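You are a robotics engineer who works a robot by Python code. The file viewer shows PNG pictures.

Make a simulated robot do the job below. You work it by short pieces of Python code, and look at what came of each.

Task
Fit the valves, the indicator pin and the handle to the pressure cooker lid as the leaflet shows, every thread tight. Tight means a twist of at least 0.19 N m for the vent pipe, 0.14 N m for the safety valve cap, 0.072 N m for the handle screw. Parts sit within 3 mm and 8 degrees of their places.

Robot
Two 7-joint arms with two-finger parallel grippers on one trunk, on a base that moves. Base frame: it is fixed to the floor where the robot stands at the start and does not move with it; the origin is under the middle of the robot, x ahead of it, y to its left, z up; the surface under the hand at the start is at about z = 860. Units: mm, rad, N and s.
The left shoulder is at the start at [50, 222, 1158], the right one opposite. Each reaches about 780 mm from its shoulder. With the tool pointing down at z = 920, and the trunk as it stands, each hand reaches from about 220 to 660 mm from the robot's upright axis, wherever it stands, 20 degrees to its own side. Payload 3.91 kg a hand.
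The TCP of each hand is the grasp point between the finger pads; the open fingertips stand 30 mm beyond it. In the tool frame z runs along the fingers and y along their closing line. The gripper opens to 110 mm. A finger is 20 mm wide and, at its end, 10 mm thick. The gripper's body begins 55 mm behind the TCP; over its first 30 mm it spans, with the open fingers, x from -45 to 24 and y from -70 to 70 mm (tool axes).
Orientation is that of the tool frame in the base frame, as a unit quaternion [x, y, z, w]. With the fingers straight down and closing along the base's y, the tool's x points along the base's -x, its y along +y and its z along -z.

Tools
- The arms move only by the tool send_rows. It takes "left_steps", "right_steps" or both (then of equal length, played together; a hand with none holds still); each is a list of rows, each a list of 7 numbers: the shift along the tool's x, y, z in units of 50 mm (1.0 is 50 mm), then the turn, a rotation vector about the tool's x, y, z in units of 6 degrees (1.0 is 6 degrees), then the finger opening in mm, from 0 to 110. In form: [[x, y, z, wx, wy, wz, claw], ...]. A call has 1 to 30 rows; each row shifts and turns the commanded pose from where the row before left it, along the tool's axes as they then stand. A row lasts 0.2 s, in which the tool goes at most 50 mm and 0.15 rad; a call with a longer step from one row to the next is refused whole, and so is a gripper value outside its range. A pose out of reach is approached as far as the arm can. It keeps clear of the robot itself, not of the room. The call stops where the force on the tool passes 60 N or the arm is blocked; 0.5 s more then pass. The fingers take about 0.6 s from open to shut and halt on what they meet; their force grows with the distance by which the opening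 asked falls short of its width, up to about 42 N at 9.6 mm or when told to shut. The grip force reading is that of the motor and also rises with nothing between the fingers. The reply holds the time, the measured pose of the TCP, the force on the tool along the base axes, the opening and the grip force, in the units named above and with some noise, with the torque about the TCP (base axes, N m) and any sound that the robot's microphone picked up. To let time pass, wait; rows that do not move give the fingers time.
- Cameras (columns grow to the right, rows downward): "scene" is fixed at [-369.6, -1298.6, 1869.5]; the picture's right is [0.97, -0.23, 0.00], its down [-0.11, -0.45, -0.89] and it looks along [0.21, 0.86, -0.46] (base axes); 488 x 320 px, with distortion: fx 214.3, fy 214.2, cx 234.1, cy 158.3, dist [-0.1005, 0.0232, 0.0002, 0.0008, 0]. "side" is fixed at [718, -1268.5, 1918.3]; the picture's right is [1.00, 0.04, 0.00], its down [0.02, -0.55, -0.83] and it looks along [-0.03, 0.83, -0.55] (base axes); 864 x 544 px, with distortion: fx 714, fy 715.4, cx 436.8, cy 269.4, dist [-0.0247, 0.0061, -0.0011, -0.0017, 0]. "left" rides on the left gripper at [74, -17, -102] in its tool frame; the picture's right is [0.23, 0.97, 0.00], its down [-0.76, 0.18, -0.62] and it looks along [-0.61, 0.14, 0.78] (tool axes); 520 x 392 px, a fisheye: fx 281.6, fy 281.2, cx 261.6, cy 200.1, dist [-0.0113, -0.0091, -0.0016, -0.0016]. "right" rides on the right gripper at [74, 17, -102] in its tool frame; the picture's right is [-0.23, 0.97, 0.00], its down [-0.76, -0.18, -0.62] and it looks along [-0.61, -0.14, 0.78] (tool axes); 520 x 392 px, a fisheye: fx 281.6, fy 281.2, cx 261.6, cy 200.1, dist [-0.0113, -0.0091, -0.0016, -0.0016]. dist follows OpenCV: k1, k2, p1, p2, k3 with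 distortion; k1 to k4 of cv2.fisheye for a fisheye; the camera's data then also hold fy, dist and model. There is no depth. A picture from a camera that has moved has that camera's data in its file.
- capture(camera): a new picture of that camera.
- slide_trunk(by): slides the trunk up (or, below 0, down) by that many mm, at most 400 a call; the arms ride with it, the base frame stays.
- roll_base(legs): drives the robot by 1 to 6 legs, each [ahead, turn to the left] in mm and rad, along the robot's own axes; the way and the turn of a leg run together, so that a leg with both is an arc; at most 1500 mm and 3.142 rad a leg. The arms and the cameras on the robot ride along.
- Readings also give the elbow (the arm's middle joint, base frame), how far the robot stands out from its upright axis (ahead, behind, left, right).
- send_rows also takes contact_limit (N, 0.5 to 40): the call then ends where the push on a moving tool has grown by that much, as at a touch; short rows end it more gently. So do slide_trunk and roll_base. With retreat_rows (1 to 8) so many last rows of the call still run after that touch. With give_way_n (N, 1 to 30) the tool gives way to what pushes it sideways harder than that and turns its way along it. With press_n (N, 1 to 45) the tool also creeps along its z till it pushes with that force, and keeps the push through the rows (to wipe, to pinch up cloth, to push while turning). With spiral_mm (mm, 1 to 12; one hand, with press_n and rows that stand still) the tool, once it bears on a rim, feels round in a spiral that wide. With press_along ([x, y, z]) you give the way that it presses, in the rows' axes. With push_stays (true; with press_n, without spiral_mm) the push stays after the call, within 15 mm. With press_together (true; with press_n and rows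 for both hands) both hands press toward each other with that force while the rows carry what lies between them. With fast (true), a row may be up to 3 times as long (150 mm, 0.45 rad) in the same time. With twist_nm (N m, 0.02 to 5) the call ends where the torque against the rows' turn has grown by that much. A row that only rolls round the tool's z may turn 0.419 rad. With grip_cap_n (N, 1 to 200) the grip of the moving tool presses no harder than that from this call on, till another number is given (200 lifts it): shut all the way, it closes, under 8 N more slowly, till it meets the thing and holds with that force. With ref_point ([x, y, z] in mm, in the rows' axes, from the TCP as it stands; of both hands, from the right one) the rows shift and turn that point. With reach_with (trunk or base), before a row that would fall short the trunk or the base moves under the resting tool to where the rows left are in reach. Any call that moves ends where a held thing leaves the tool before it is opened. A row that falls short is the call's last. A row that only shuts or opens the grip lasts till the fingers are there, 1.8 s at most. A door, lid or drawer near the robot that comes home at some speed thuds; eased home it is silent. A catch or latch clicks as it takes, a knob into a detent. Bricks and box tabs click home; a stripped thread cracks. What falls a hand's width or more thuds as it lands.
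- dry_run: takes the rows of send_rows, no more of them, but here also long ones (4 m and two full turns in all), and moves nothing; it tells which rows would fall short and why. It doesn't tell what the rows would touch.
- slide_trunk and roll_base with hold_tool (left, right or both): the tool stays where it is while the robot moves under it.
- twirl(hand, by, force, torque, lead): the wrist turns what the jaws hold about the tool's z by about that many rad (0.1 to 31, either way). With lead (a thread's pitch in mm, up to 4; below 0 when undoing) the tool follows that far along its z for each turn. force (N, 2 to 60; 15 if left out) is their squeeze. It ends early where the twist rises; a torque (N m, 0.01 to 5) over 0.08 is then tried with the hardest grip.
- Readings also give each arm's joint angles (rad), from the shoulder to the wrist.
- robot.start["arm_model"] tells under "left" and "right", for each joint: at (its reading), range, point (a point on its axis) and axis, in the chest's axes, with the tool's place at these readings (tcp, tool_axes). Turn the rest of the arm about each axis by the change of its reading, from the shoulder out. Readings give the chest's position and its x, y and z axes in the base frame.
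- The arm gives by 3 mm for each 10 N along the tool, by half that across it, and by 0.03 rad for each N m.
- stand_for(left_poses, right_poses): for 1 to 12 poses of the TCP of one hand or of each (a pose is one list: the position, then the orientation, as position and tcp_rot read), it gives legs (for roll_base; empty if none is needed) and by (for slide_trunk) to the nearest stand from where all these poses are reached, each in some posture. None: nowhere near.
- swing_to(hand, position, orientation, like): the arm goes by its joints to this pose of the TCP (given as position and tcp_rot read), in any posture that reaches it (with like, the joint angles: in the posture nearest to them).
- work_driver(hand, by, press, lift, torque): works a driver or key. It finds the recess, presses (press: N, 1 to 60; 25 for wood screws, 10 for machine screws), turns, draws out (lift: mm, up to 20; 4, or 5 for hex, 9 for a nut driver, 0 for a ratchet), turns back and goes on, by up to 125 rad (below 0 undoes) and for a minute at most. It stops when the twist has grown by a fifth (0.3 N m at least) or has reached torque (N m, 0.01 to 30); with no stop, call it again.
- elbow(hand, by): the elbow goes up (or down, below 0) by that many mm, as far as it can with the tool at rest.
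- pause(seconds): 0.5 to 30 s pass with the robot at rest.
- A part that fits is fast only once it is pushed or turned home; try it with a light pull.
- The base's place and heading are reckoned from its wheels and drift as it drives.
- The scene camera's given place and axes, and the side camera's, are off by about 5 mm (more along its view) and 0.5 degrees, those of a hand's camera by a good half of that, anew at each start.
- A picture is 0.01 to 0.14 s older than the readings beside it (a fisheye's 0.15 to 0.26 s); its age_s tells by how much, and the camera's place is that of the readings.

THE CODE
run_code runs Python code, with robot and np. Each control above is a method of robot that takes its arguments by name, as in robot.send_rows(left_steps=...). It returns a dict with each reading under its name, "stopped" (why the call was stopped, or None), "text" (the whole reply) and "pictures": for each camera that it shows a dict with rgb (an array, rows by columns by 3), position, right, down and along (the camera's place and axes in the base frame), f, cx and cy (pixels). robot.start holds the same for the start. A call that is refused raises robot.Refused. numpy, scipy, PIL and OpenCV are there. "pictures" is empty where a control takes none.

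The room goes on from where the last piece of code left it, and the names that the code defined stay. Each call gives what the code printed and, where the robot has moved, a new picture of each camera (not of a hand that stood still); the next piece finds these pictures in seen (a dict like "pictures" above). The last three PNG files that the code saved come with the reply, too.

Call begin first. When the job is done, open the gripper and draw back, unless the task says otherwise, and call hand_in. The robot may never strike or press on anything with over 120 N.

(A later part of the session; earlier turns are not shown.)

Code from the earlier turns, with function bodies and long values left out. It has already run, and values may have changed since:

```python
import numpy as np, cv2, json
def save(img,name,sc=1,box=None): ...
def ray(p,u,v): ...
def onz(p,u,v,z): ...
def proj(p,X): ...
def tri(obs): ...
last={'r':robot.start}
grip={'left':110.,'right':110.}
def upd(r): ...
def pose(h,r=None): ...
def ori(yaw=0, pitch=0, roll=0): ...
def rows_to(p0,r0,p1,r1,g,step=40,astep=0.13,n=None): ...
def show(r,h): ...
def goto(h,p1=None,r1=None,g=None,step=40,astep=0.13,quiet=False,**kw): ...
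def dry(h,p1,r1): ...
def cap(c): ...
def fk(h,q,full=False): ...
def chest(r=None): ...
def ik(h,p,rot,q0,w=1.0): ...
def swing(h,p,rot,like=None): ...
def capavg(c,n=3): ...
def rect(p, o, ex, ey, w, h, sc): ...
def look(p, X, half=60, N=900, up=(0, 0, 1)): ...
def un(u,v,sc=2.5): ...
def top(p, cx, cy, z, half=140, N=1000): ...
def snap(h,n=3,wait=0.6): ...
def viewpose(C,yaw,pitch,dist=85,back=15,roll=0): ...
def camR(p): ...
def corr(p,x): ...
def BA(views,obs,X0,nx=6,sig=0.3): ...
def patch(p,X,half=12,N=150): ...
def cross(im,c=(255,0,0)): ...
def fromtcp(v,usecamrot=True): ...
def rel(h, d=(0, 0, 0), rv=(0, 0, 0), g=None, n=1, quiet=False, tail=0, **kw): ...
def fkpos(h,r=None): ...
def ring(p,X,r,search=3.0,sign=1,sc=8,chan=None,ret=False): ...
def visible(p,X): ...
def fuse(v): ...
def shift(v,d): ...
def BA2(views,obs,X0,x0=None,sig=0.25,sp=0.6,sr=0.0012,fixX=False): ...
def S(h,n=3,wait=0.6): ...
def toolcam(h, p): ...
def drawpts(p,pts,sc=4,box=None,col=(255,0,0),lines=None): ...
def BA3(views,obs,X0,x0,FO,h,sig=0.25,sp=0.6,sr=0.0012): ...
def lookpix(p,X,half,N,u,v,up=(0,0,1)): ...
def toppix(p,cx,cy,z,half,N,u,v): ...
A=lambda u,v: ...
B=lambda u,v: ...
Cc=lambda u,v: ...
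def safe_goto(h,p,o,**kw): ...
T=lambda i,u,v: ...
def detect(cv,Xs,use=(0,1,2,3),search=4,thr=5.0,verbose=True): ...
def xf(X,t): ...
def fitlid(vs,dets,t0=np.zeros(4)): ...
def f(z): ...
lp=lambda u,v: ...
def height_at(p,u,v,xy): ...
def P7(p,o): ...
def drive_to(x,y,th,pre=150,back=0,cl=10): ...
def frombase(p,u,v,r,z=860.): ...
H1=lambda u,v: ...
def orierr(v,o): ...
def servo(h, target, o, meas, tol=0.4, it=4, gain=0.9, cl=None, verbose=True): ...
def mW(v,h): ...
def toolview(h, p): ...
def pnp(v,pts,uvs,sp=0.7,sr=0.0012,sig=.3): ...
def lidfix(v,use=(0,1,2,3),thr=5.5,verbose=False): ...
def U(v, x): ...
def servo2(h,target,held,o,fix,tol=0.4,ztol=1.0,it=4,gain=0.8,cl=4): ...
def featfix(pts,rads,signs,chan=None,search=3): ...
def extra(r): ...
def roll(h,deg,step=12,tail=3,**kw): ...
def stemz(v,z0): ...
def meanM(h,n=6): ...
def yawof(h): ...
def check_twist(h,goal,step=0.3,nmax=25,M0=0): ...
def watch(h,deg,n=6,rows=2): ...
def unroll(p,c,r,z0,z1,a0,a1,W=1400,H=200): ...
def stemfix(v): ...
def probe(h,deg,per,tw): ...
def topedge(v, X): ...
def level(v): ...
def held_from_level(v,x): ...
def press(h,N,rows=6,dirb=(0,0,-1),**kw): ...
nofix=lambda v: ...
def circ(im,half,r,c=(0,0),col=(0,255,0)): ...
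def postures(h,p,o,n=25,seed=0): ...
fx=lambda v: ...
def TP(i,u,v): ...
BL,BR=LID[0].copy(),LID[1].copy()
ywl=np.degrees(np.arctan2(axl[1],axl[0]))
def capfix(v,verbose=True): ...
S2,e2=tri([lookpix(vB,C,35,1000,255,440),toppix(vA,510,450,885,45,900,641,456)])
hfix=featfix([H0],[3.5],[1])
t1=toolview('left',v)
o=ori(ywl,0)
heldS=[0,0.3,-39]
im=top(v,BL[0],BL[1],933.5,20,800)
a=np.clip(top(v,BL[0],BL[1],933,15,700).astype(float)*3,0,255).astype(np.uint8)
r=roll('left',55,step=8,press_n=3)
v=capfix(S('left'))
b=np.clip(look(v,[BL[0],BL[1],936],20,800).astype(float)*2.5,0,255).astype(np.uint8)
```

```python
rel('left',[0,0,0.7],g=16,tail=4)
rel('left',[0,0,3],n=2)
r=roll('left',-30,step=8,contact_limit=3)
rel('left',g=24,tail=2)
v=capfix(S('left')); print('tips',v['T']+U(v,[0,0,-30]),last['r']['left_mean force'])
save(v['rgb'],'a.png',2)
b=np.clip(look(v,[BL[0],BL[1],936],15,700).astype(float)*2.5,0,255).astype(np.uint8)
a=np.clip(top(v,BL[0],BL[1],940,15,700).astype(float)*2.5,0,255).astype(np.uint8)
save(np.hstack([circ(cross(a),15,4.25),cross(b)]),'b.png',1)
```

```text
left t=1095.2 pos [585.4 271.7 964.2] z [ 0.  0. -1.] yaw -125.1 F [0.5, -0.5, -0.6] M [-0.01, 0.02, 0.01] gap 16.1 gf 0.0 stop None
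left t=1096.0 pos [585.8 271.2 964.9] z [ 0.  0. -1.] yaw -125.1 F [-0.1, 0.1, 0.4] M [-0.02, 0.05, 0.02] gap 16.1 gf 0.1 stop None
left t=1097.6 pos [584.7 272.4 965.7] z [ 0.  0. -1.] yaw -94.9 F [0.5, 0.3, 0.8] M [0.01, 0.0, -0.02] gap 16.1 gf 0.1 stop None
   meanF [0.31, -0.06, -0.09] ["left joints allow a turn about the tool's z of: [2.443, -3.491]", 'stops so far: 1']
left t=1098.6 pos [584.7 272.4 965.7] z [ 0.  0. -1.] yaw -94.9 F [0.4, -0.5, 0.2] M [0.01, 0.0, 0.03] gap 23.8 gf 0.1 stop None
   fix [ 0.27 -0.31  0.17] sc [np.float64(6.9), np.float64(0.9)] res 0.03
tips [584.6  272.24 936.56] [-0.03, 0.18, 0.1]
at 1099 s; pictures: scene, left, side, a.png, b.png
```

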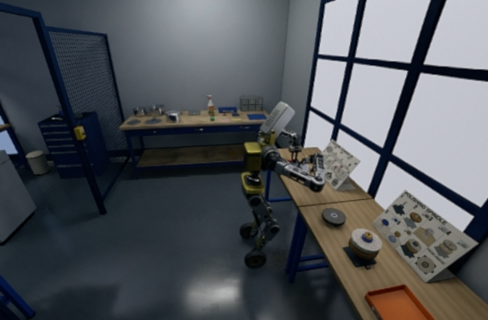

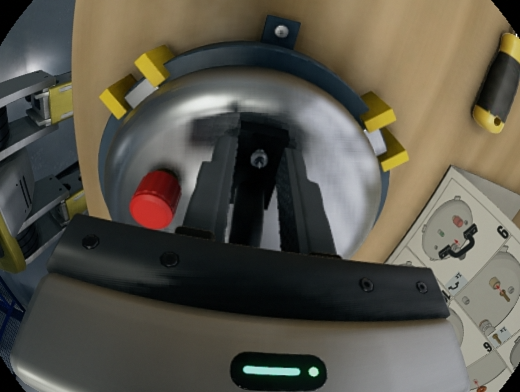

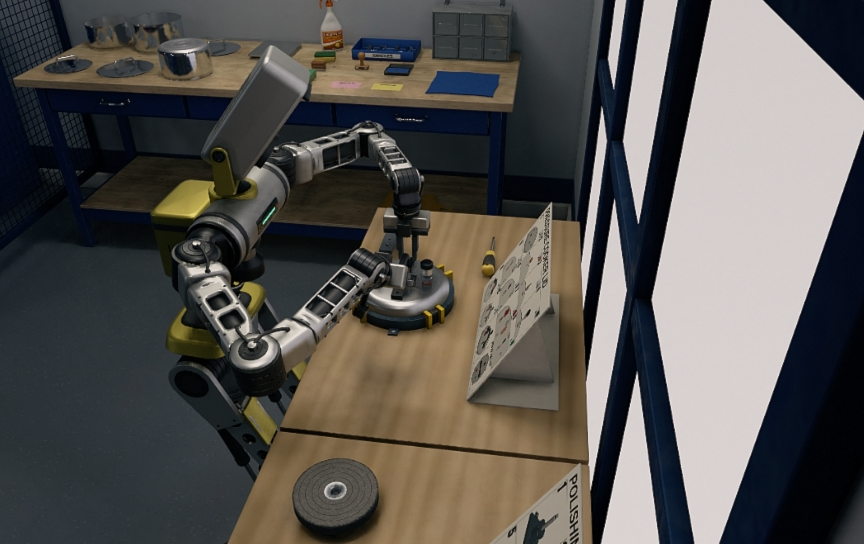

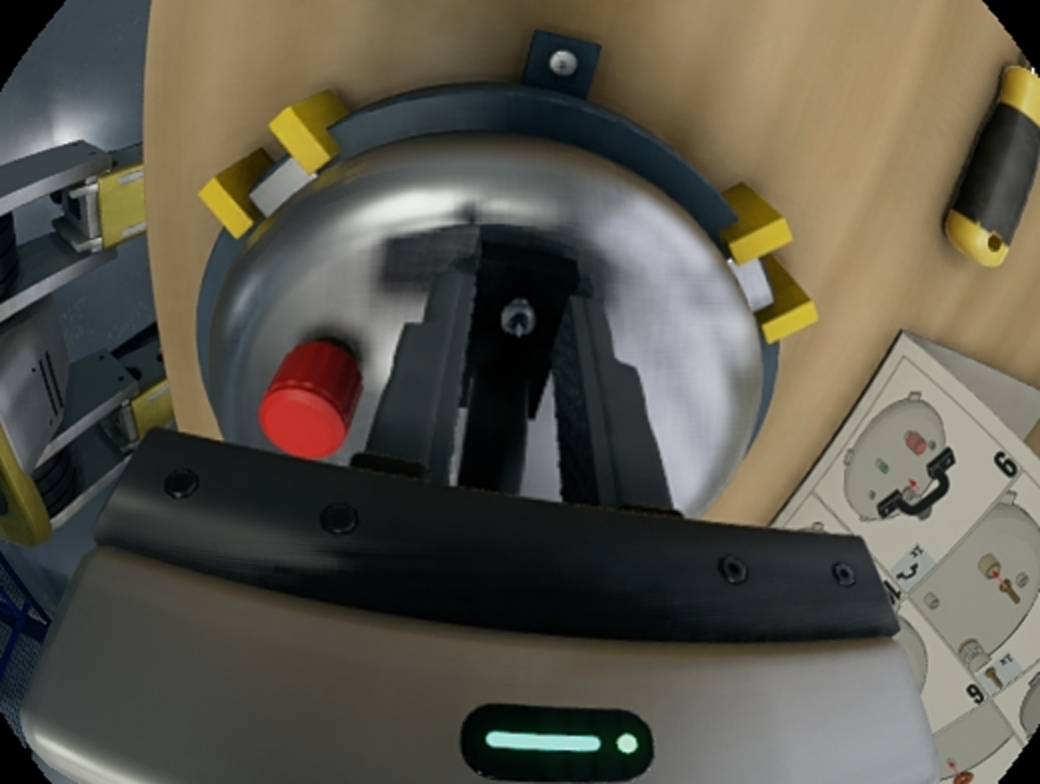

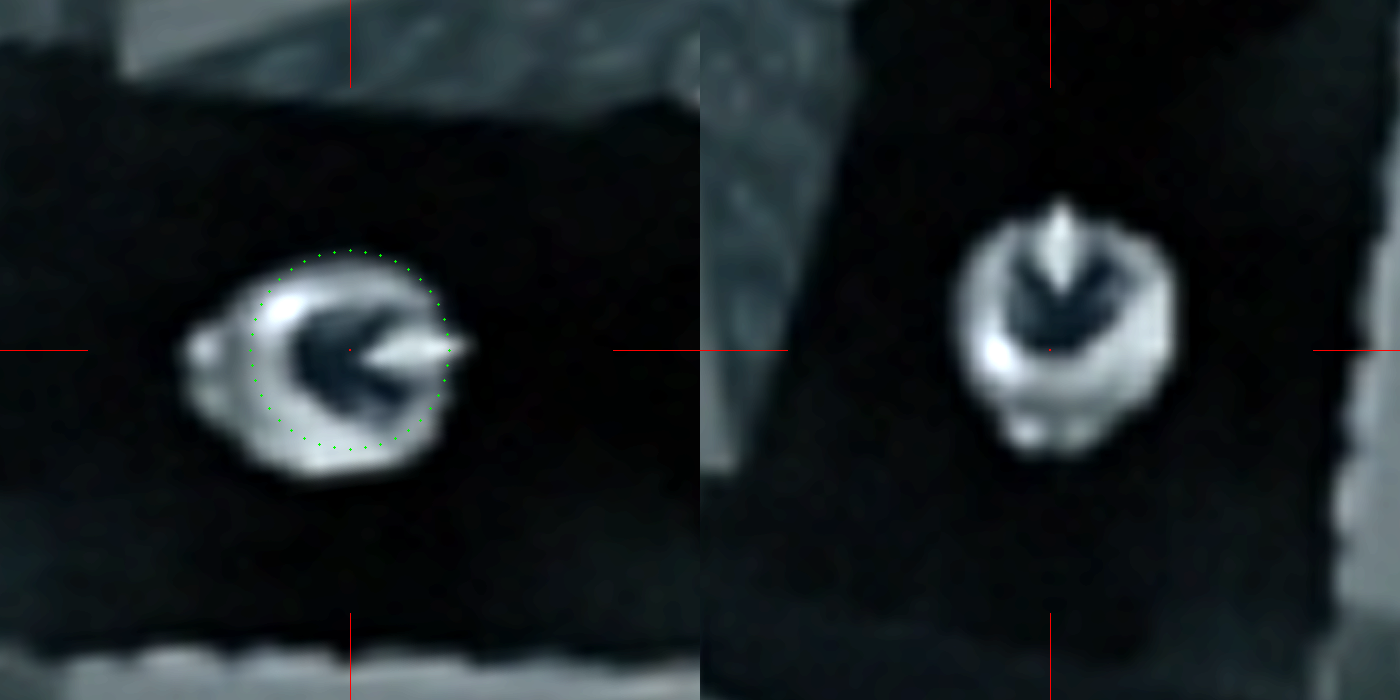

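```python
def stroke(h,half=28,N=2.5):
    rel(h,g=15,tail=2,quiet=True)
    rows=[[0,0,0,0,0,-2*half/7/6,grip[h]]]*7
    r=upd(robot.send_rows(**{h+'_steps':rows},contact_limit=3)); 
    if r['stopped']: show(r,h); return False
    rel(h,g=0,tail=4,quiet=True,grip_cap_n=20)
    F0=last['r'][h+'_mean force']
    rows=[[0,0,0,0,0,2*half/7/6,grip[h]]]*7+[[0,0,0,0,0,0,grip[h]]]*2
    r=upd(robot.send_rows(**{h+'_steps':rows},press_n=N)); show(r,h); print('   F at grip',F0)
    return not r['stopped']
v,err=servo2('left',[BL[0]-0.2,BL[1]-0.2,935],[0,0,-30],o,capfix,it=3,tol=0.5,ztol=0.8,cl=3)
rel('left',g=0,tail=5,grip_cap_n=20)
roll('left',28,step=8,press_n=2.5)
for i in range(4):
    if not stroke('left'): break
```

```text
fix [ 0.3  -0.32  0.17] sc [np.float64(7.0), np.float64(0.7)] res 0.03
  err [ 1.27  0.07 -1.56] ori [-0.05  0.05 -0.05] F [-0.31, 0.03, -0.01]
   fix [ 0.64 -0.29  0.03] sc [np.float64(6.9), np.float64(0.8)] res 0.05
  err [ 0.28  1.05 -0.94] ori [-0.03  0.07 -0.01] F [0.03, 0.09, 0.02]
   fix [ 0.37 -0.27  0.1 ] sc [np.float64(6.9), np.float64(0.7)] res 0.03
  err [-0.73 -0.21 -0.77] ori [-0.02  0.05  0.01] F [0.18, 0.14, -0.06]
   fix [-0.03 -0.9   0.86] sc [np.float64(6.5), np.float64(0.5)] res 0.08
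  err [0.57 0.43 0.89] ori [-0.03  0.07 -0.02] F [-0.06, -0.16, 0.19]
left t=1105.8 pos [585.3 272.3 962.7] z [ 0.  0. -1.] yaw -94.9 F [0.5, 1.0, 0.4] M [0.03, 0.0, -0.01] gap 7.7 gf 27.4 stop None
left t=1107.3 pos [585.5 272.3 962.7] z [ 0.  0. -1.] yaw -122.9 F [-0.1, 0.3, 2.8] M [0.01, -0.02, -0.01] gap 7.7 gf 28.2 stop None
   meanF [0.19, 0.3, 2.62] ["left joints allow a turn about the tool's z of: [1.92, -3.84]", 'stops so far: 1']
left t=1114.0 pos [584.9 272.3 962.6] z [ 0.  0. -1.] yaw -122.9 F [0.2, 1.0, 1.8] M [-0.02, -0.08, 0.02] gap 8.0 gf 30.6 stop None
   F at grip [-0.18, 0.3, -0.17]
left t=1115.9 pos [584.9 272.3 962.6] z [ 0.  0. -1.] yaw -120.5 F [0.3, -0.1, 1.6] M [-0.03, 0.01, -0.03] gap 15.0 gf 0.3 stop stopped in row 2 (left hand): the force on the tool changed by as much as was asked; the commanded pose now lies on the row's line, as far along as the tool got
at 1116 s; pictures: scene, left, side
```

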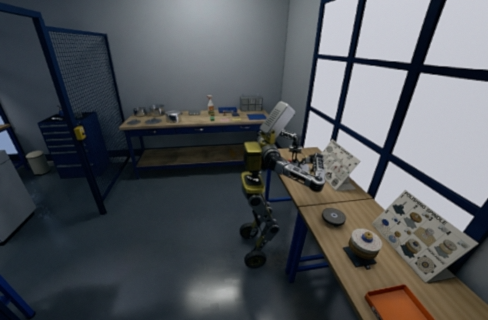

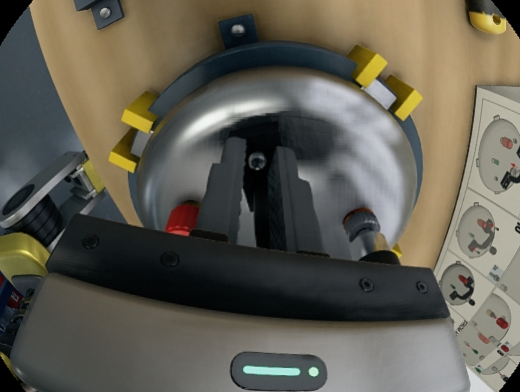

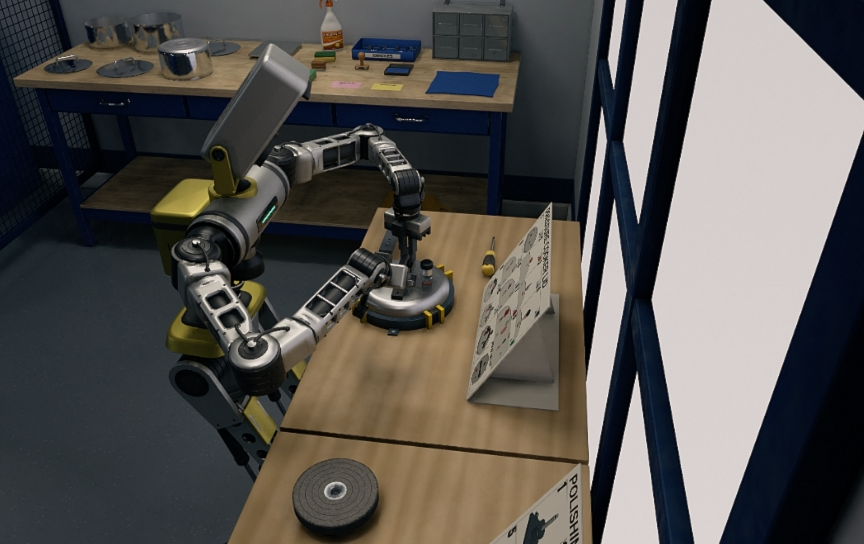

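```python
rel('left',[0,0,3.2],n=2,tail=2)
y=yawof('left'); roll('left',y-(-67),step=8,contact_limit=3)
rel('left',g=0,tail=5,grip_cap_n=20)
roll('left',56,step=8,press_n=2)
for i in range(2):
    if not stroke('left',N=2): break
```

```text
left t=1116.7 pos [585.6 271.1 965.1] z [ 0.  0. -1.] yaw -120.5 F [0.0, 0.3, -0.3] M [0.0, 0.0, 0.0] gap 14.9 gf 0.0 stop None
left t=1118.9 pos [585.6 271.2 965.6] z [-0.  0. -1.] yaw -66.7 F [-0.1, -0.6, 0.4] M [0.0, -0.03, 0.02] gap 14.9 gf 0.2 stop None
   meanF [0.13, 0.24, -0.05] ["left joints allow a turn about the tool's z of: [2.967, -2.967]", 'stops so far: 1']
left t=1120.7 pos [586.  271.2 965.6] z [ 0.  0. -1.] yaw -66.7 F [0.9, 2.5, -0.4] M [0.05, -0.04, 0.02] gap 7.7 gf 29.9 stop None
left t=1122.9 pos [585.8 271.3 965.5] z [ 0.01 -0.   -1.  ] yaw -123.0 F [0.2, 1.4, 2.7] M [0.05, 0.0, -0.03] gap 7.7 gf 29.9 stop None
   meanF [0.09, 1.05, 2.56] ["left joints allow a turn about the tool's z of: [1.92, -3.84]", 'stops so far: 1']
left t=1129.3 pos [585.4 273.6 965.7] z [ 0.    0.01 -1.  ] yaw -122.9 F [1.9, 2.7, 2.2] M [0.0, -0.07, 0.02] gap 7.7 gf 29.2 stop None
   F at grip [0.88, 1.61, 0.3]
left t=1135.5 pos [586.1 272.3 965.1] z [ 0. -0. -1.] yaw -123.3 F [0.2, 1.0, 2.3] M [-0.02, 0.03, -0.02] gap 7.9 gf 30.8 stop None
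   F at grip [-0.08, 0.34, 0.14]
at 1136 s; pictures: scene, left, side
```

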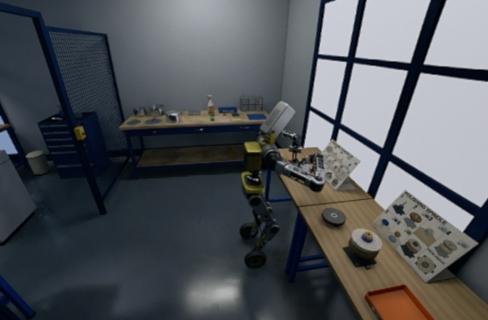

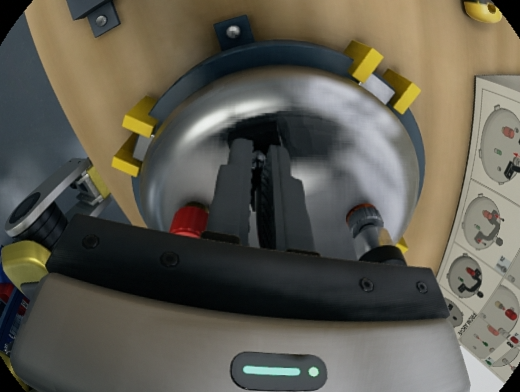

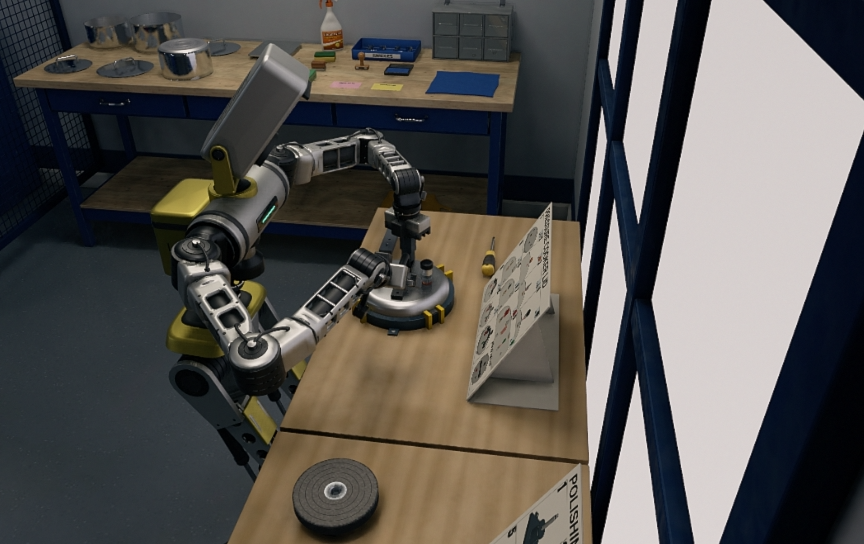

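```python
rel('left',[0,0,0.7],n=1,tail=3); print(last['r']['left_mean force'])
r=rel('left',[0,0,2.5],n=5,contact_limit=2.5); r=upd(robot.pause(seconds=0.5)); print(r['left_mean force'],r['left_position'])
```

```text
left t=1136.4 pos [586.1 272.3 965.1] z [ 0. -0. -1.] yaw -122.9 F [1.5, 1.6, 0.6] M [0.02, -0.01, 0.03] gap 7.9 gf 31.1 stop None
[0.74, 1.99, 0.49]
left t=1137.6 pos [586.  272.2 965.1] z [ 0. -0. -1.] yaw -122.9 F [1.2, 1.6, 0.4] M [0.07, -0.04, -0.01] gap 7.9 gf 30.0 stop stopped in row 3 (left hand): the force on the tool changed by as much as was asked; the commanded pose now lies on the row's line, as far along as the tool got
[0.35, 2.41, 0.03] [586.0, 272.2, 965.1]
at 1138 s; pictures: scene, side
```

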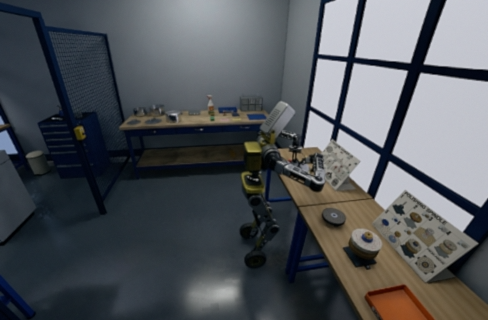

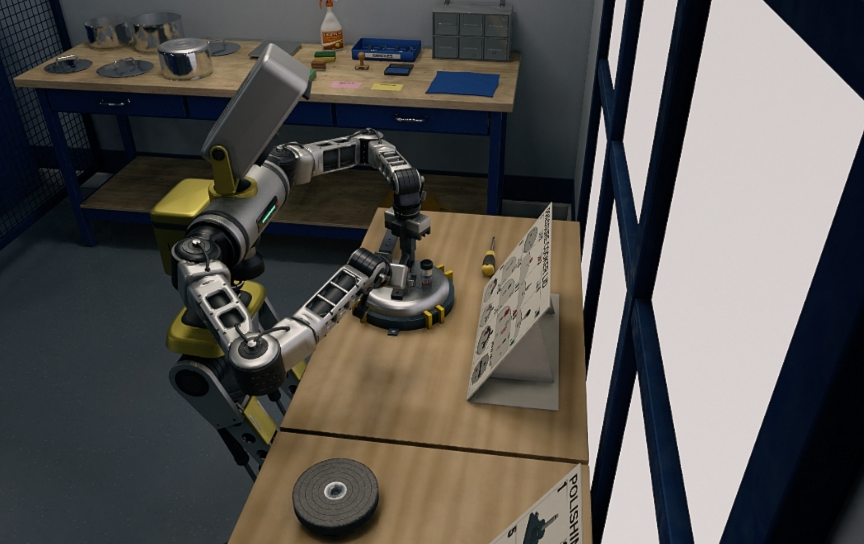

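```python
r=rel('left',[0,0,1.2],n=2,tail=3); print(r['left_mean force'],r['left_position'])
rel('left',[0,0,-1],g=16,tail=4)
roll('left',-28,step=8,contact_limit=3)
rel('left',[0,0,15],g=22,n=3,contact_limit=3)
v=capfix(S('left')); print('tips',v['T']+U(v,[0,0,-30]),last['r']['left_mean force'])
save(v['rgb'],'a.png',2)
b=np.clip(look(v,[BL[0],BL[1],936],15,700).astype(float)*2.5,0,255).astype(np.uint8)
a=np.clip(top(v,BL[0],BL[1],940,15,700).astype(float)*2.5,0,255).astype(np.uint8)
save(np.hstack([circ(cross(a),15,4.25),cross(b)]),'b.png',1)
```

```text
left t=1139.2 pos [586.1 272.2 965.2] z [ 0. -0. -1.] yaw -122.9 F [0.2, -0.6, -5.7] M [0.03, 0.03, -0.03] gap 7.9 gf 30.5 stop None
[0.34, 0.03, -5.51] [586.1, 272.2, 965.2]
left t=1140.3 pos [585.9 272.7 965.8] z [ 0. -0. -1.] yaw -122.9 F [0.1, -0.2, -0.1] M [0.01, 0.0, 0.0] gap 15.8 gf 0.0 stop None
left t=1141.9 pos [586.8 272.1 963.1] z [ 0. -0. -1.] yaw -95.1 F [-0.6, 0.6, 0.3] M [0.01, 0.01, 0.01] gap 15.8 gf 0.0 stop None
   meanF [0.16, 0.32, -0.03] ["left joints allow a turn about the tool's z of: [2.443, -3.491]", 'stops so far: 1']
left t=1142.9 pos [585.1 272.3 980. ] z [ 0. -0. -1.] yaw -95.1 F [-0.3, 0.3, 0.7] M [0.03, 0.01, 0.01] gap 21.8 gf 0.1 stop None
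   fix [ 0.68  0.02 -0.25] sc [np.float64(6.5), np.float64(0.2)] res 0.06
tips [585.23 271.82 950.49] [-0.25, -0.03, 0.15]
at 1144 s; pictures: scene, left, side, a.png, b.png
```

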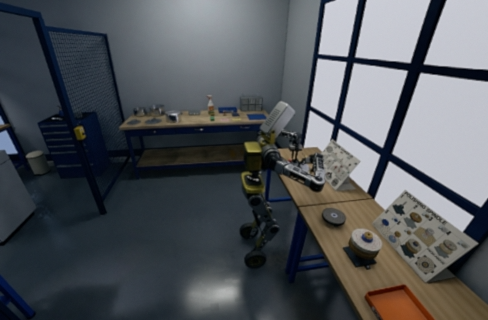

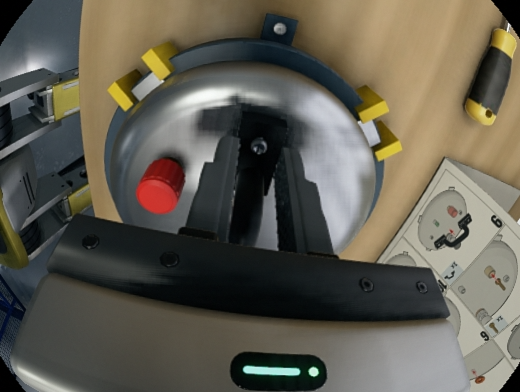

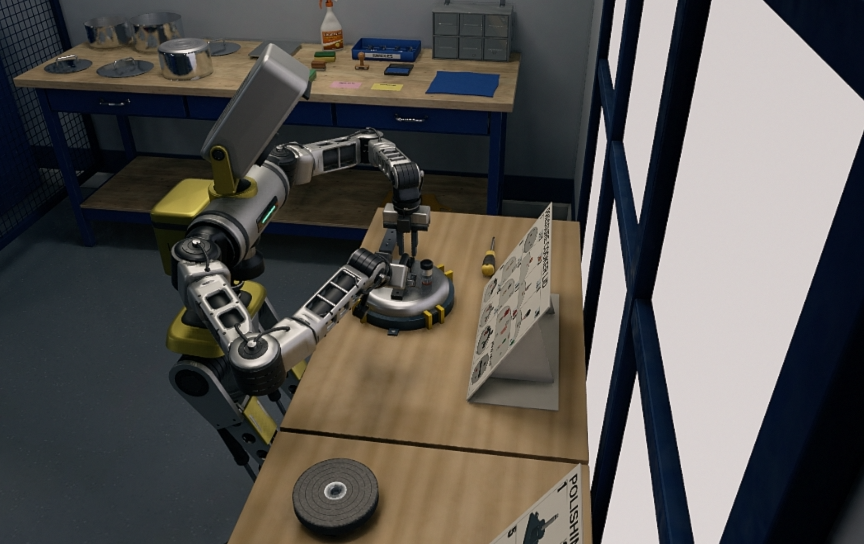

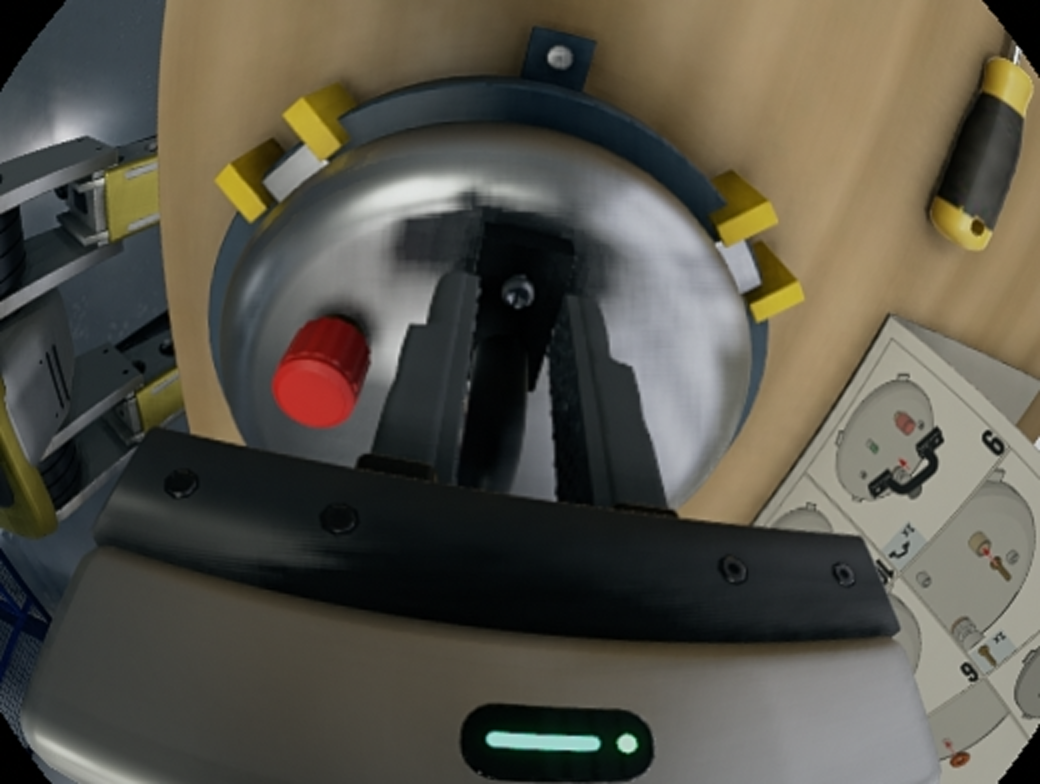

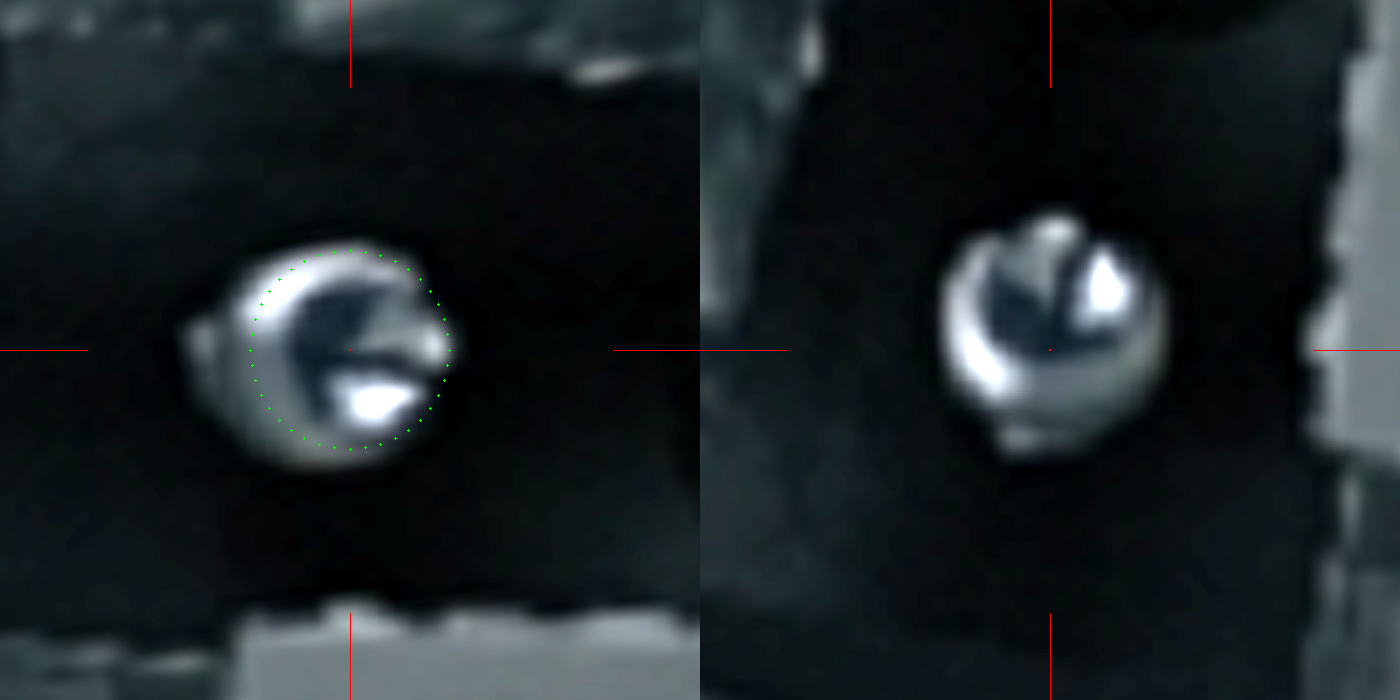

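```python
rel('left',[0,8,60],n=4,contact_limit=3)
safe_goto('left',np.array([530,400,1030.]),o)
safe_goto('left',np.array([S2[0]+1,S2[1]+1,936.]),o,g=22)
v=hfix(S('left'))
save(v['rgb'],'a.png',2)
im=top(v,S2[0],S2[1],886,15,800)
save(circ(cross(np.clip(im*2.,0,255).astype(np.uint8)),15,4.25),'b.png',1)
```

```text
left t=1146.4 pos [ 584.8  279.5 1038.5] z [ 0. -0. -1.] yaw -95.1 F [0.0, -0.2, -0.1] M [0.02, 0.02, -0.01] gap 21.8 gf 0.0 stop None
left t=1147.7 pos [ 528.7  398.4 1030.2] z [-0. -0. -1.] yaw -95.1 F [-0.5, 0.7, 0.1] M [-0.01, 0.0, -0.01] gap 21.8 gf 0.1 stop None
left t=1148.7 pos [512.  433.9 935.4] z [-0. -0. -1.] yaw -95.1 F [0.0, -0.5, 0.4] M [-0.02, 0.01, 0.02] gap 21.8 gf 0.1 stop None
   fix [-0.46  0.3  -0.04] sc 7.6
at 1149 s; pictures: scene, left, side, a.png, b.png
```

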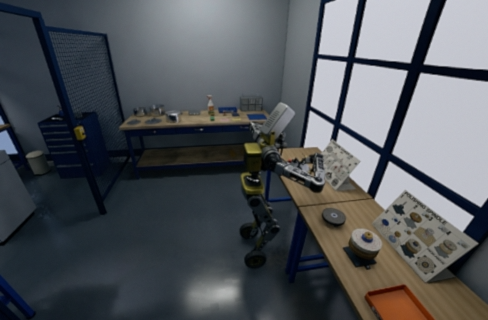

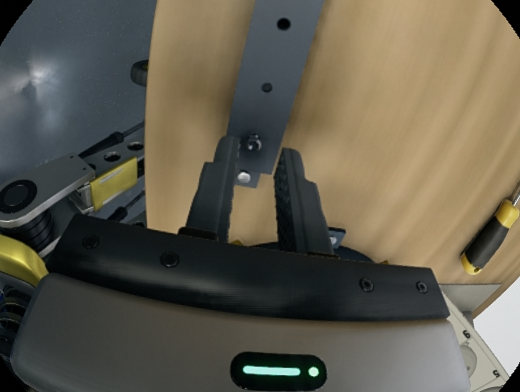

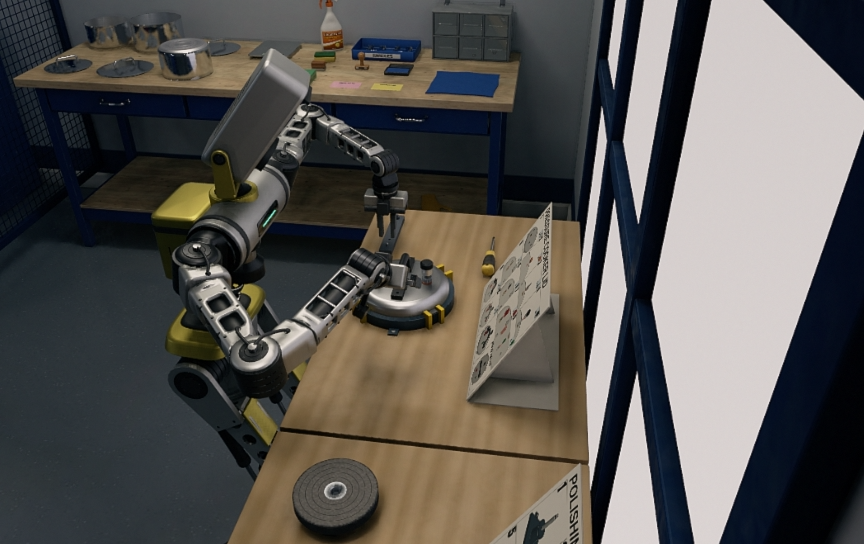

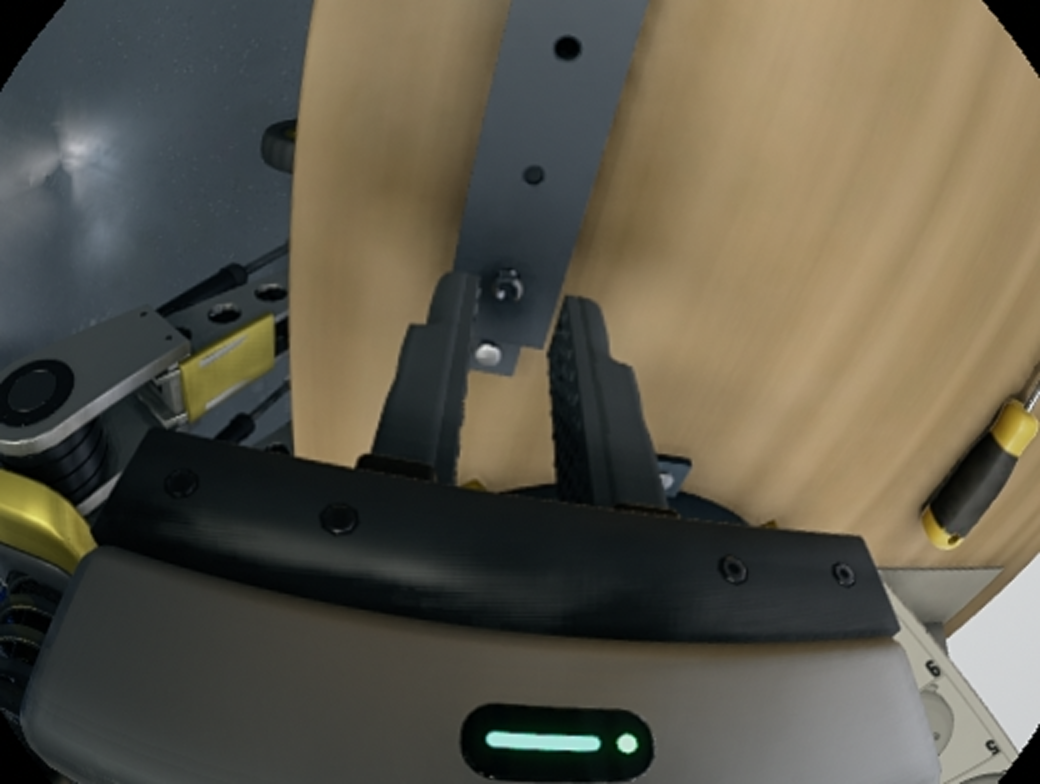

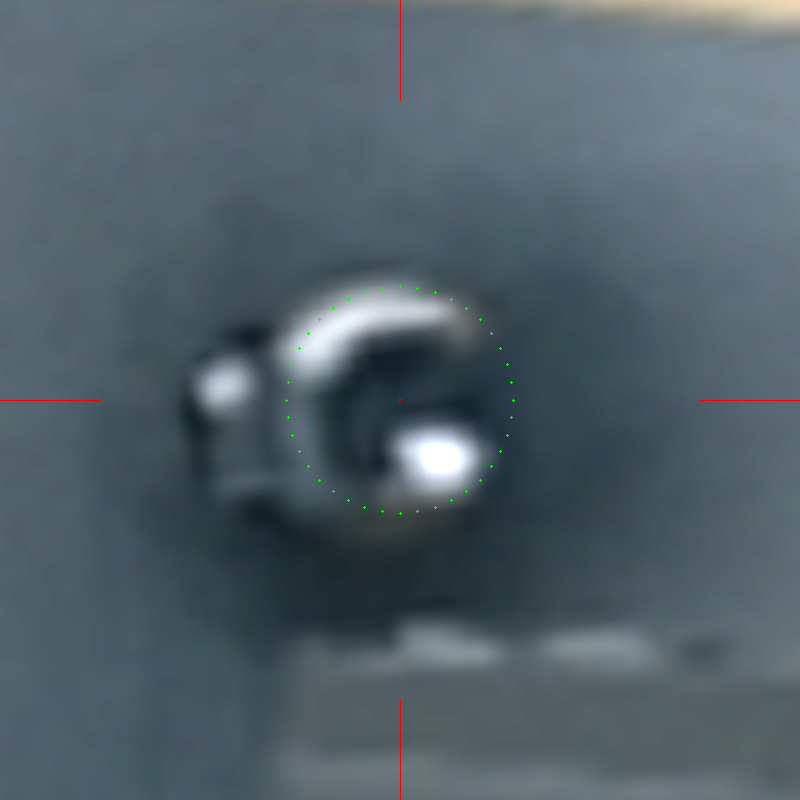

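```python
S2c=np.array([S2[0],S2[1]+0.1,886.0])
v,err=servo2('left',[S2c[0],S2c[1],892],[0,0,-30],o,hfix,it=2,tol=0.5,ztol=2)
rel('left',[err[0]*.5,err[1]*.5,-11+err[2]],n=6,contact_limit=3)
v,err=servo2('left',[S2c[0],S2c[1],880.2],[0,0,-30],o,hfix,it=4,tol=0.45,ztol=0.8,cl=3)
a=circ(cross(np.clip(top(v,S2c[0],S2c[1],886,15,700)*2.,0,255).astype(np.uint8)),15,4.25)
if np.linalg.norm(err[:2])<1 and abs(err[2])<1.2:
    rel('left',g=13,tail=3,grip_cap_n=20)
    r=rel('left',g=0,tail=6,grip_cap_n=20)
    v=hfix(S('left')); print(v['T'],last['r']['left_mean force'])
    if 7<r['left_gap' if 'left_gap' in r else 'left_opening']<9:
        r=rel('left',[0,0,20],n=8,contact_limit=3)
        r=rel('left',[0,0,25],n=4,contact_limit=3)
        r=rel('left',[60,10,0],n=3)
v=S('left'); t1=toolview('left',v)
save(v['rgb'],'a.png',2)
b=look(t1,[0,0,-34],15,700)
save(np.hstack([a,cross(b)]),'b.png',1)
```

```text
fix [-0.35  0.24 -0.03] sc 7.5
  err [ -1.87  -3.08 -14.27] ori [ 0.05 -0.16 -0.  ] F [-0.24, -0.22, -0.18]
   fix [ 0.18 -0.01  0.02] sc 7.8
  err [-1.21 -1.29 -0.85] ori [ 0.08 -0.18  0.04] F [-0.64, 0.17, 0.02]
   fix [0.82 0.06 0.07] sc 7.9
  err [ 0.41 -0.05 -1.01] ori [ 0.14 -0.22  0.03] F [-0.08, 0.48, -0.28]
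left t=1154.1 pos [510.2 429.6 910.3] z [-0.  0. -1.] yaw -94.9 F [0.2, -0.4, 0.5] M [-0.04, 0.0, -0.01] gap 21.8 gf 0.1 stop None
   fix [-0.12  1.13 -0.02] sc 7.7
  err [ 0.15  0.08 -1.25] ori [ 0.07 -0.18 -0.  ] F [-0.12, 0.28, 0.03]
   fix [-0.18  0.51 -0.02] sc 7.8
  err [0.03 0.14 0.93] ori [ 0.09 -0.19  0.  ] F [-0.2, -0.11, 0.11]
   fix [-0.46  0.06 -0.05] sc 7.4
  err [-0.05  0.19  0.03] ori [ 0.07 -0.18  0.  ] F [0.07, -0.07, 0.16]
left t=1158.2 pos [510.6 429.8 910.2] z [-0.  0. -1.] yaw -94.9 F [0.3, 0.1, -0.9] M [0.02, 0.02, -0.03] gap 13.0 gf 0.1 stop None
left t=1160.0 pos [510.6 429.8 910.2] z [-0.  0. -1.] yaw -94.9 F [0.9, 0.2, 0.3] M [0.0, 0.03, 0.0] gap 8.2 gf 28.9 stop None
   fix [-0.46  0.04 -0.05] sc 7.7
[509.49 430.82 910.17] [-0.02, 0.47, -0.01]
Traceback (most recent call last):
  File "code141", line 10, in <module>
    if 7<r['left_gap' if 'left_gap' in r else 'left_opening']<9:
         ~^^^^^^^^^^^^^^^^^^^^^^^^^^^^^^^^^^^^^^^^^^^^^^^^^^^
KeyError: 'left_opening'
at 1161 s; pictures: scene, left, side
```

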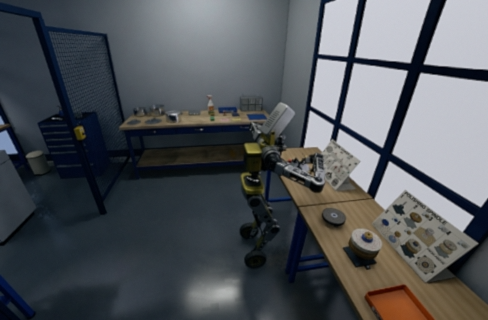

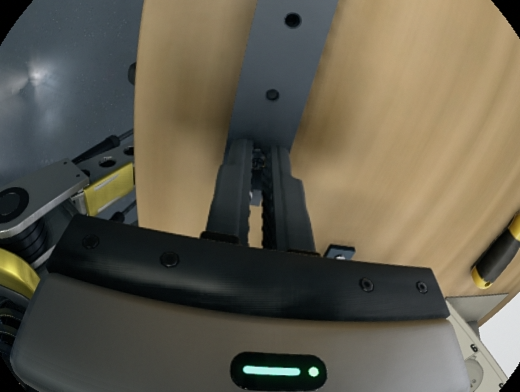

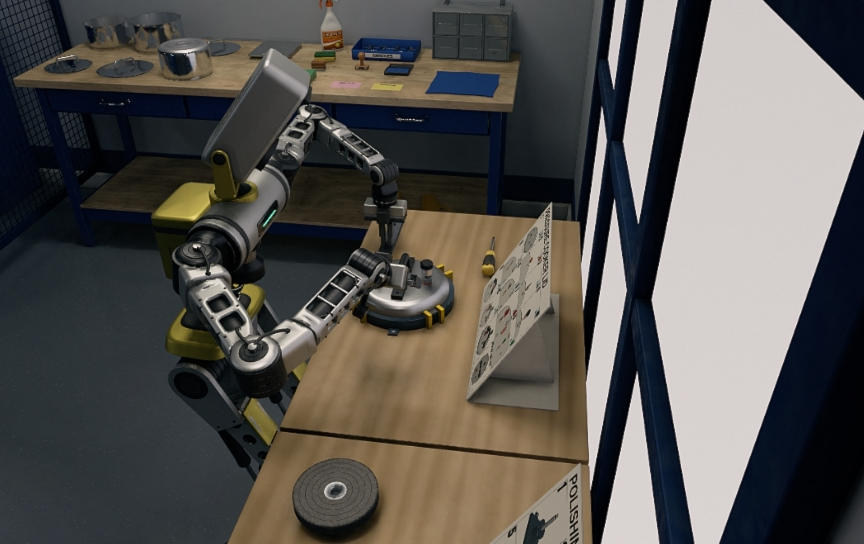

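```python
print([k for k in last['r'] if k.startswith('left')])
r=rel('left',[0,0,20],n=8,contact_limit=3)
r=rel('left',[0,0,25],n=4,contact_limit=3)
r=rel('left',[60,10,0],n=3)
v=S('left'); t1=toolview('left',v)
b=look(t1,[0,0,-34],15,700)
save(np.hstack([a,cross(b)]),'b.png',1)
safe_goto('right',np.array([520,-80,1070.]),ori(75,40))
safe_goto('right',np.array([520,-200,1070.]),ori(55,25))
safe_goto('left',np.array([571,420,1070.]),o)
safe_goto('left',np.array([575,260,1075.]),ori(-20,0))
safe_goto('left',np.array([BR[0],BR[1]-5,1065.]),ori(60,0))
print(extra(last['r']),last['r']['left_joint angles'])
```

```text
['left_position', 'left_tcp_rot', 'left_force', 'left_mean force', 'left_moment', 'left_finger_gap', 'left_gripper_force', 'left_joint angles', 'left_elbow']
left t=1162.7 pos [509.7 430.2 929.4] z [-0. -0. -1.] yaw -95.1 F [0.3, 0.3, -0.4] M [0.01, -0.02, 0.01] gap 8.2 gf 28.5 stop None
left t=1164.1 pos [509.7 429.9 953.8] z [-0. -0. -1.] yaw -94.9 F [-0.1, -0.1, 0.7] M [-0.01, -0.01, -0.01] gap 8.2 gf 29.0 stop None
left t=1165.2 pos [569.9 437.9 954.3] z [-0.01  0.   -1.  ] yaw -95.1 F [0.5, 0.4, 0.2] M [0.01, -0.02, 0.0] gap 8.2 gf 28.7 stop None
right t=1166.8 pos [ 520.3  -79.4 1068.5] z [ 0.16  0.62 -0.77] yaw 74.8 F [-0.6, 0.2, -0.1] M [-0.01, -0.02, 0.06] gap 110.0 gf 0.1 stop None
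right t=1168.0 pos [ 515.9 -203.3 1069.3] z [ 0.25  0.35 -0.9 ] yaw 54.8 F [0.5, 0.1, 0.3] M [0.0, 0.0, -0.02] gap 110.0 gf 0.0 stop None
left t=1169.0 pos [ 574.   419.5 1069. ] z [ 0.  0. -1.] yaw -94.9 F [0.3, -0.1, -1.3] M [-0.01, 0.02, 0.01] gap 8.2 gf 28.8 stop None
left t=1171.7 pos [ 571.1  263.9 1076. ] z [ 0.  0. -1.] yaw -19.9 F [-0.3, 0.0, 0.5] M [-0.01, -0.01, 0.01] gap 8.2 gf 28.5 stop None
left t=1174.3 pos [ 574.5  116.5 1062.9] z [ 0. -0. -1.] yaw 60.2 F [-0.3, 0.0, -0.9] M [0.01, -0.03, 0.0] gap 8.2 gf 28.6 stop None
["left joints allow a turn about the tool's z of: [5.585, -0.349]", 'stops so far: 1'] [1.719, 0.496, -1.433, 1.897, 1.765, -1.724, 2.583]
at 1174 s; pictures: scene, right, left, side, b.png
```

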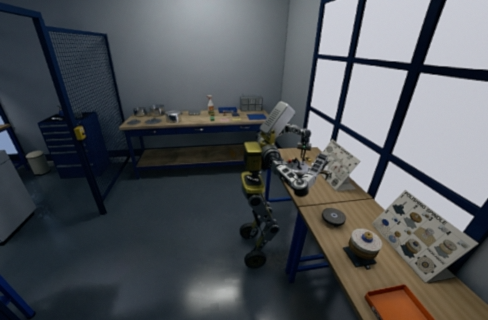

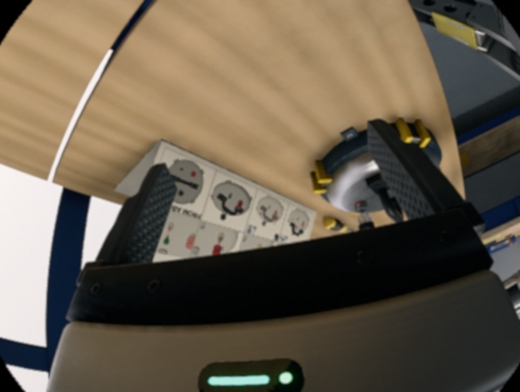

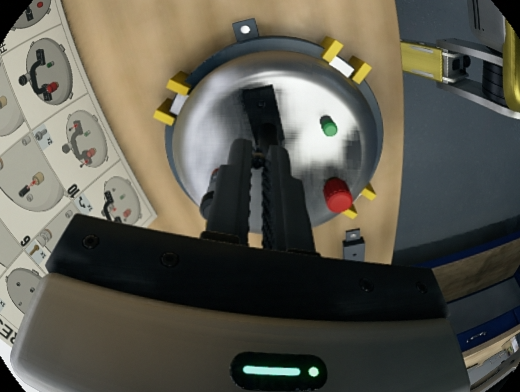

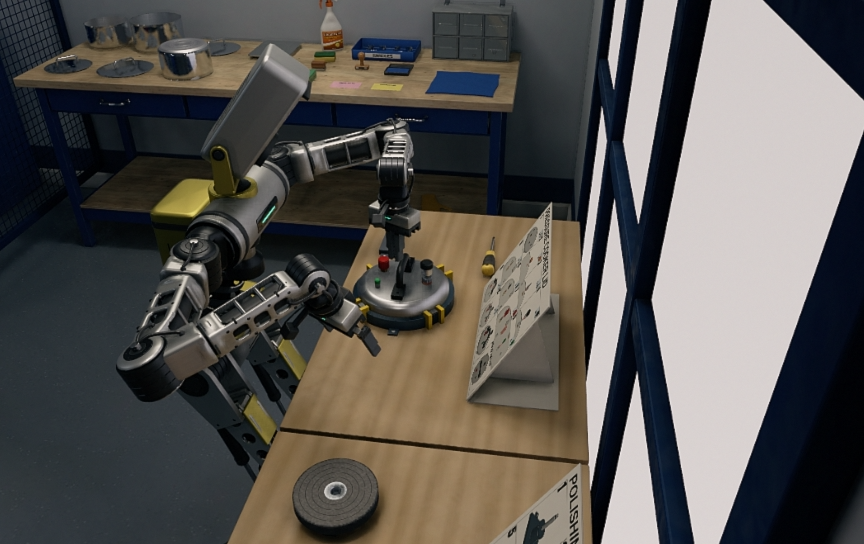

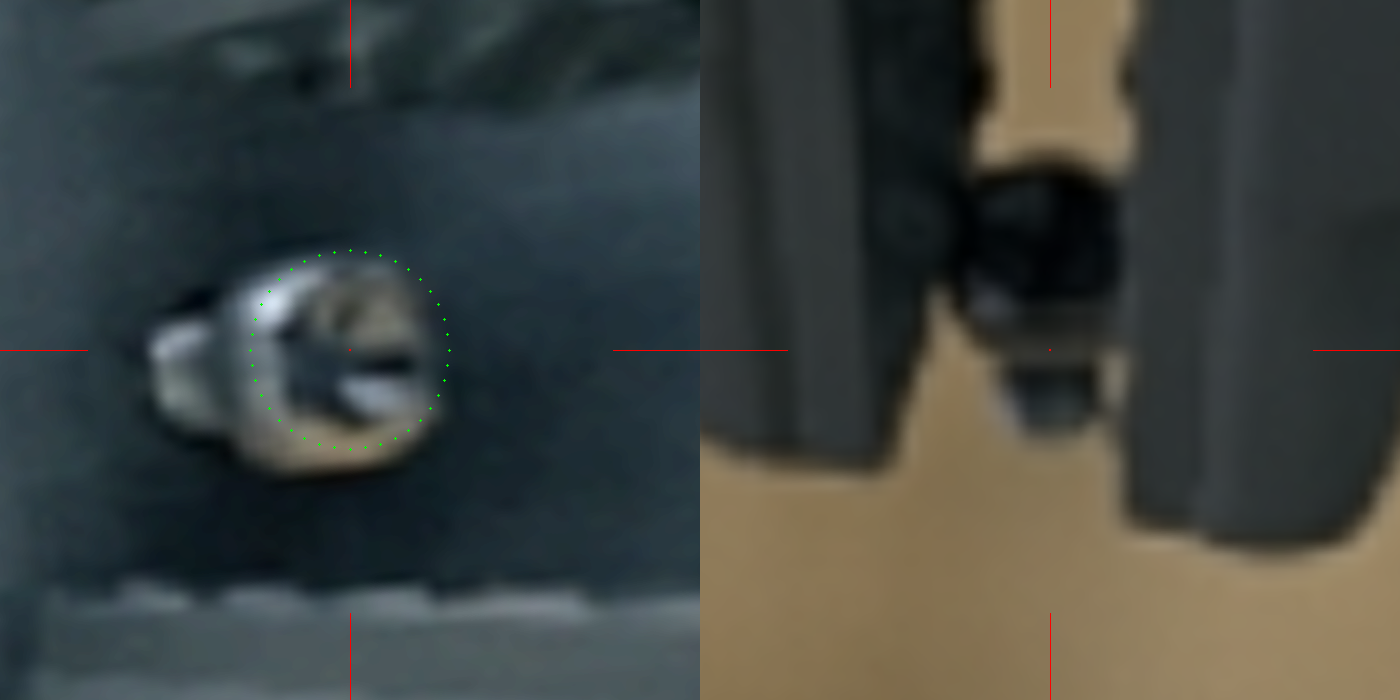

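```python
o2=ori(70,0)
safe_goto('left',np.array([BR[0],BR[1]-4,1035.]),o2)
v=capfix(S('left'))
a=circ(cross(np.clip(top(v,BR[0],BR[1],933,15,700)*3.,0,255).astype(np.uint8)),15,3.25)
safe_goto('left',np.array([BR[0],BR[1]-2,994.]),o2,contact_limit=3)
print(extra(last['r']))
heldS=[-0.1,0.15,-38.7]
v,err=servo2('left',[BR[0],BR[1],947],heldS,o2,capfix,it=3,tol=0.5,ztol=1.5,cl=3)
b=circ(cross(np.clip(top(v,BR[0],BR[1],933,15,700)*3.,0,255).astype(np.uint8)),15,3.25)
save(v['rgb'],'a.png',2)
save(np.hstack([a,b]),'b.png',1)
```

```text
left t=1175.1 pos [ 573.2  123.8 1037. ] z [ 0.  0. -1.] yaw 69.8 F [0.4, -0.5, -0.4] M [0.02, 0.03, -0.01] gap 8.2 gf 28.5 stop None
no feats [np.float64(4.5), np.float64(4.0)]
left t=1177.8 pos [572.9 123.4 995.3] z [ 0.  0. -1.] yaw 69.8 F [1.1, -0.2, -0.1] M [0.0, 0.02, 0.02] gap 8.2 gf 28.7 stop None
["left joints allow a turn about the tool's z of: [5.76, -0.175]", 'stops so far: 1']
no feats [np.float64(1.5), np.float64(4.4)]
  err [  1.28   0.92 -10.57] ori [-0.04  0.05  0.15] F [0.0, 0.24, -0.29]
no feats [np.float64(0.2), np.float64(4.4)]
  err [0.12 0.74 1.48] ori [0.07 0.04 0.12] F [0.18, -0.06, -0.17]
   fix [0.97 0.35 0.04] sc [np.float64(0.2), np.float64(4.7)] res 0.07
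  err [-0.44  0.9  -0.18] ori [0.02 0.1  0.13] F [-0.39, 0.09, -0.16]
   fix [-0.06 -0.82 -0.56] sc [np.float64(0.3), np.float64(4.7)] res 0.08
  err [0.22 0.11 0.71] ori [0.09 0.05 0.1 ] F [-0.3, -0.59, 0.11]
at 1182 s; pictures: scene, left, side, a.png, b.png
```

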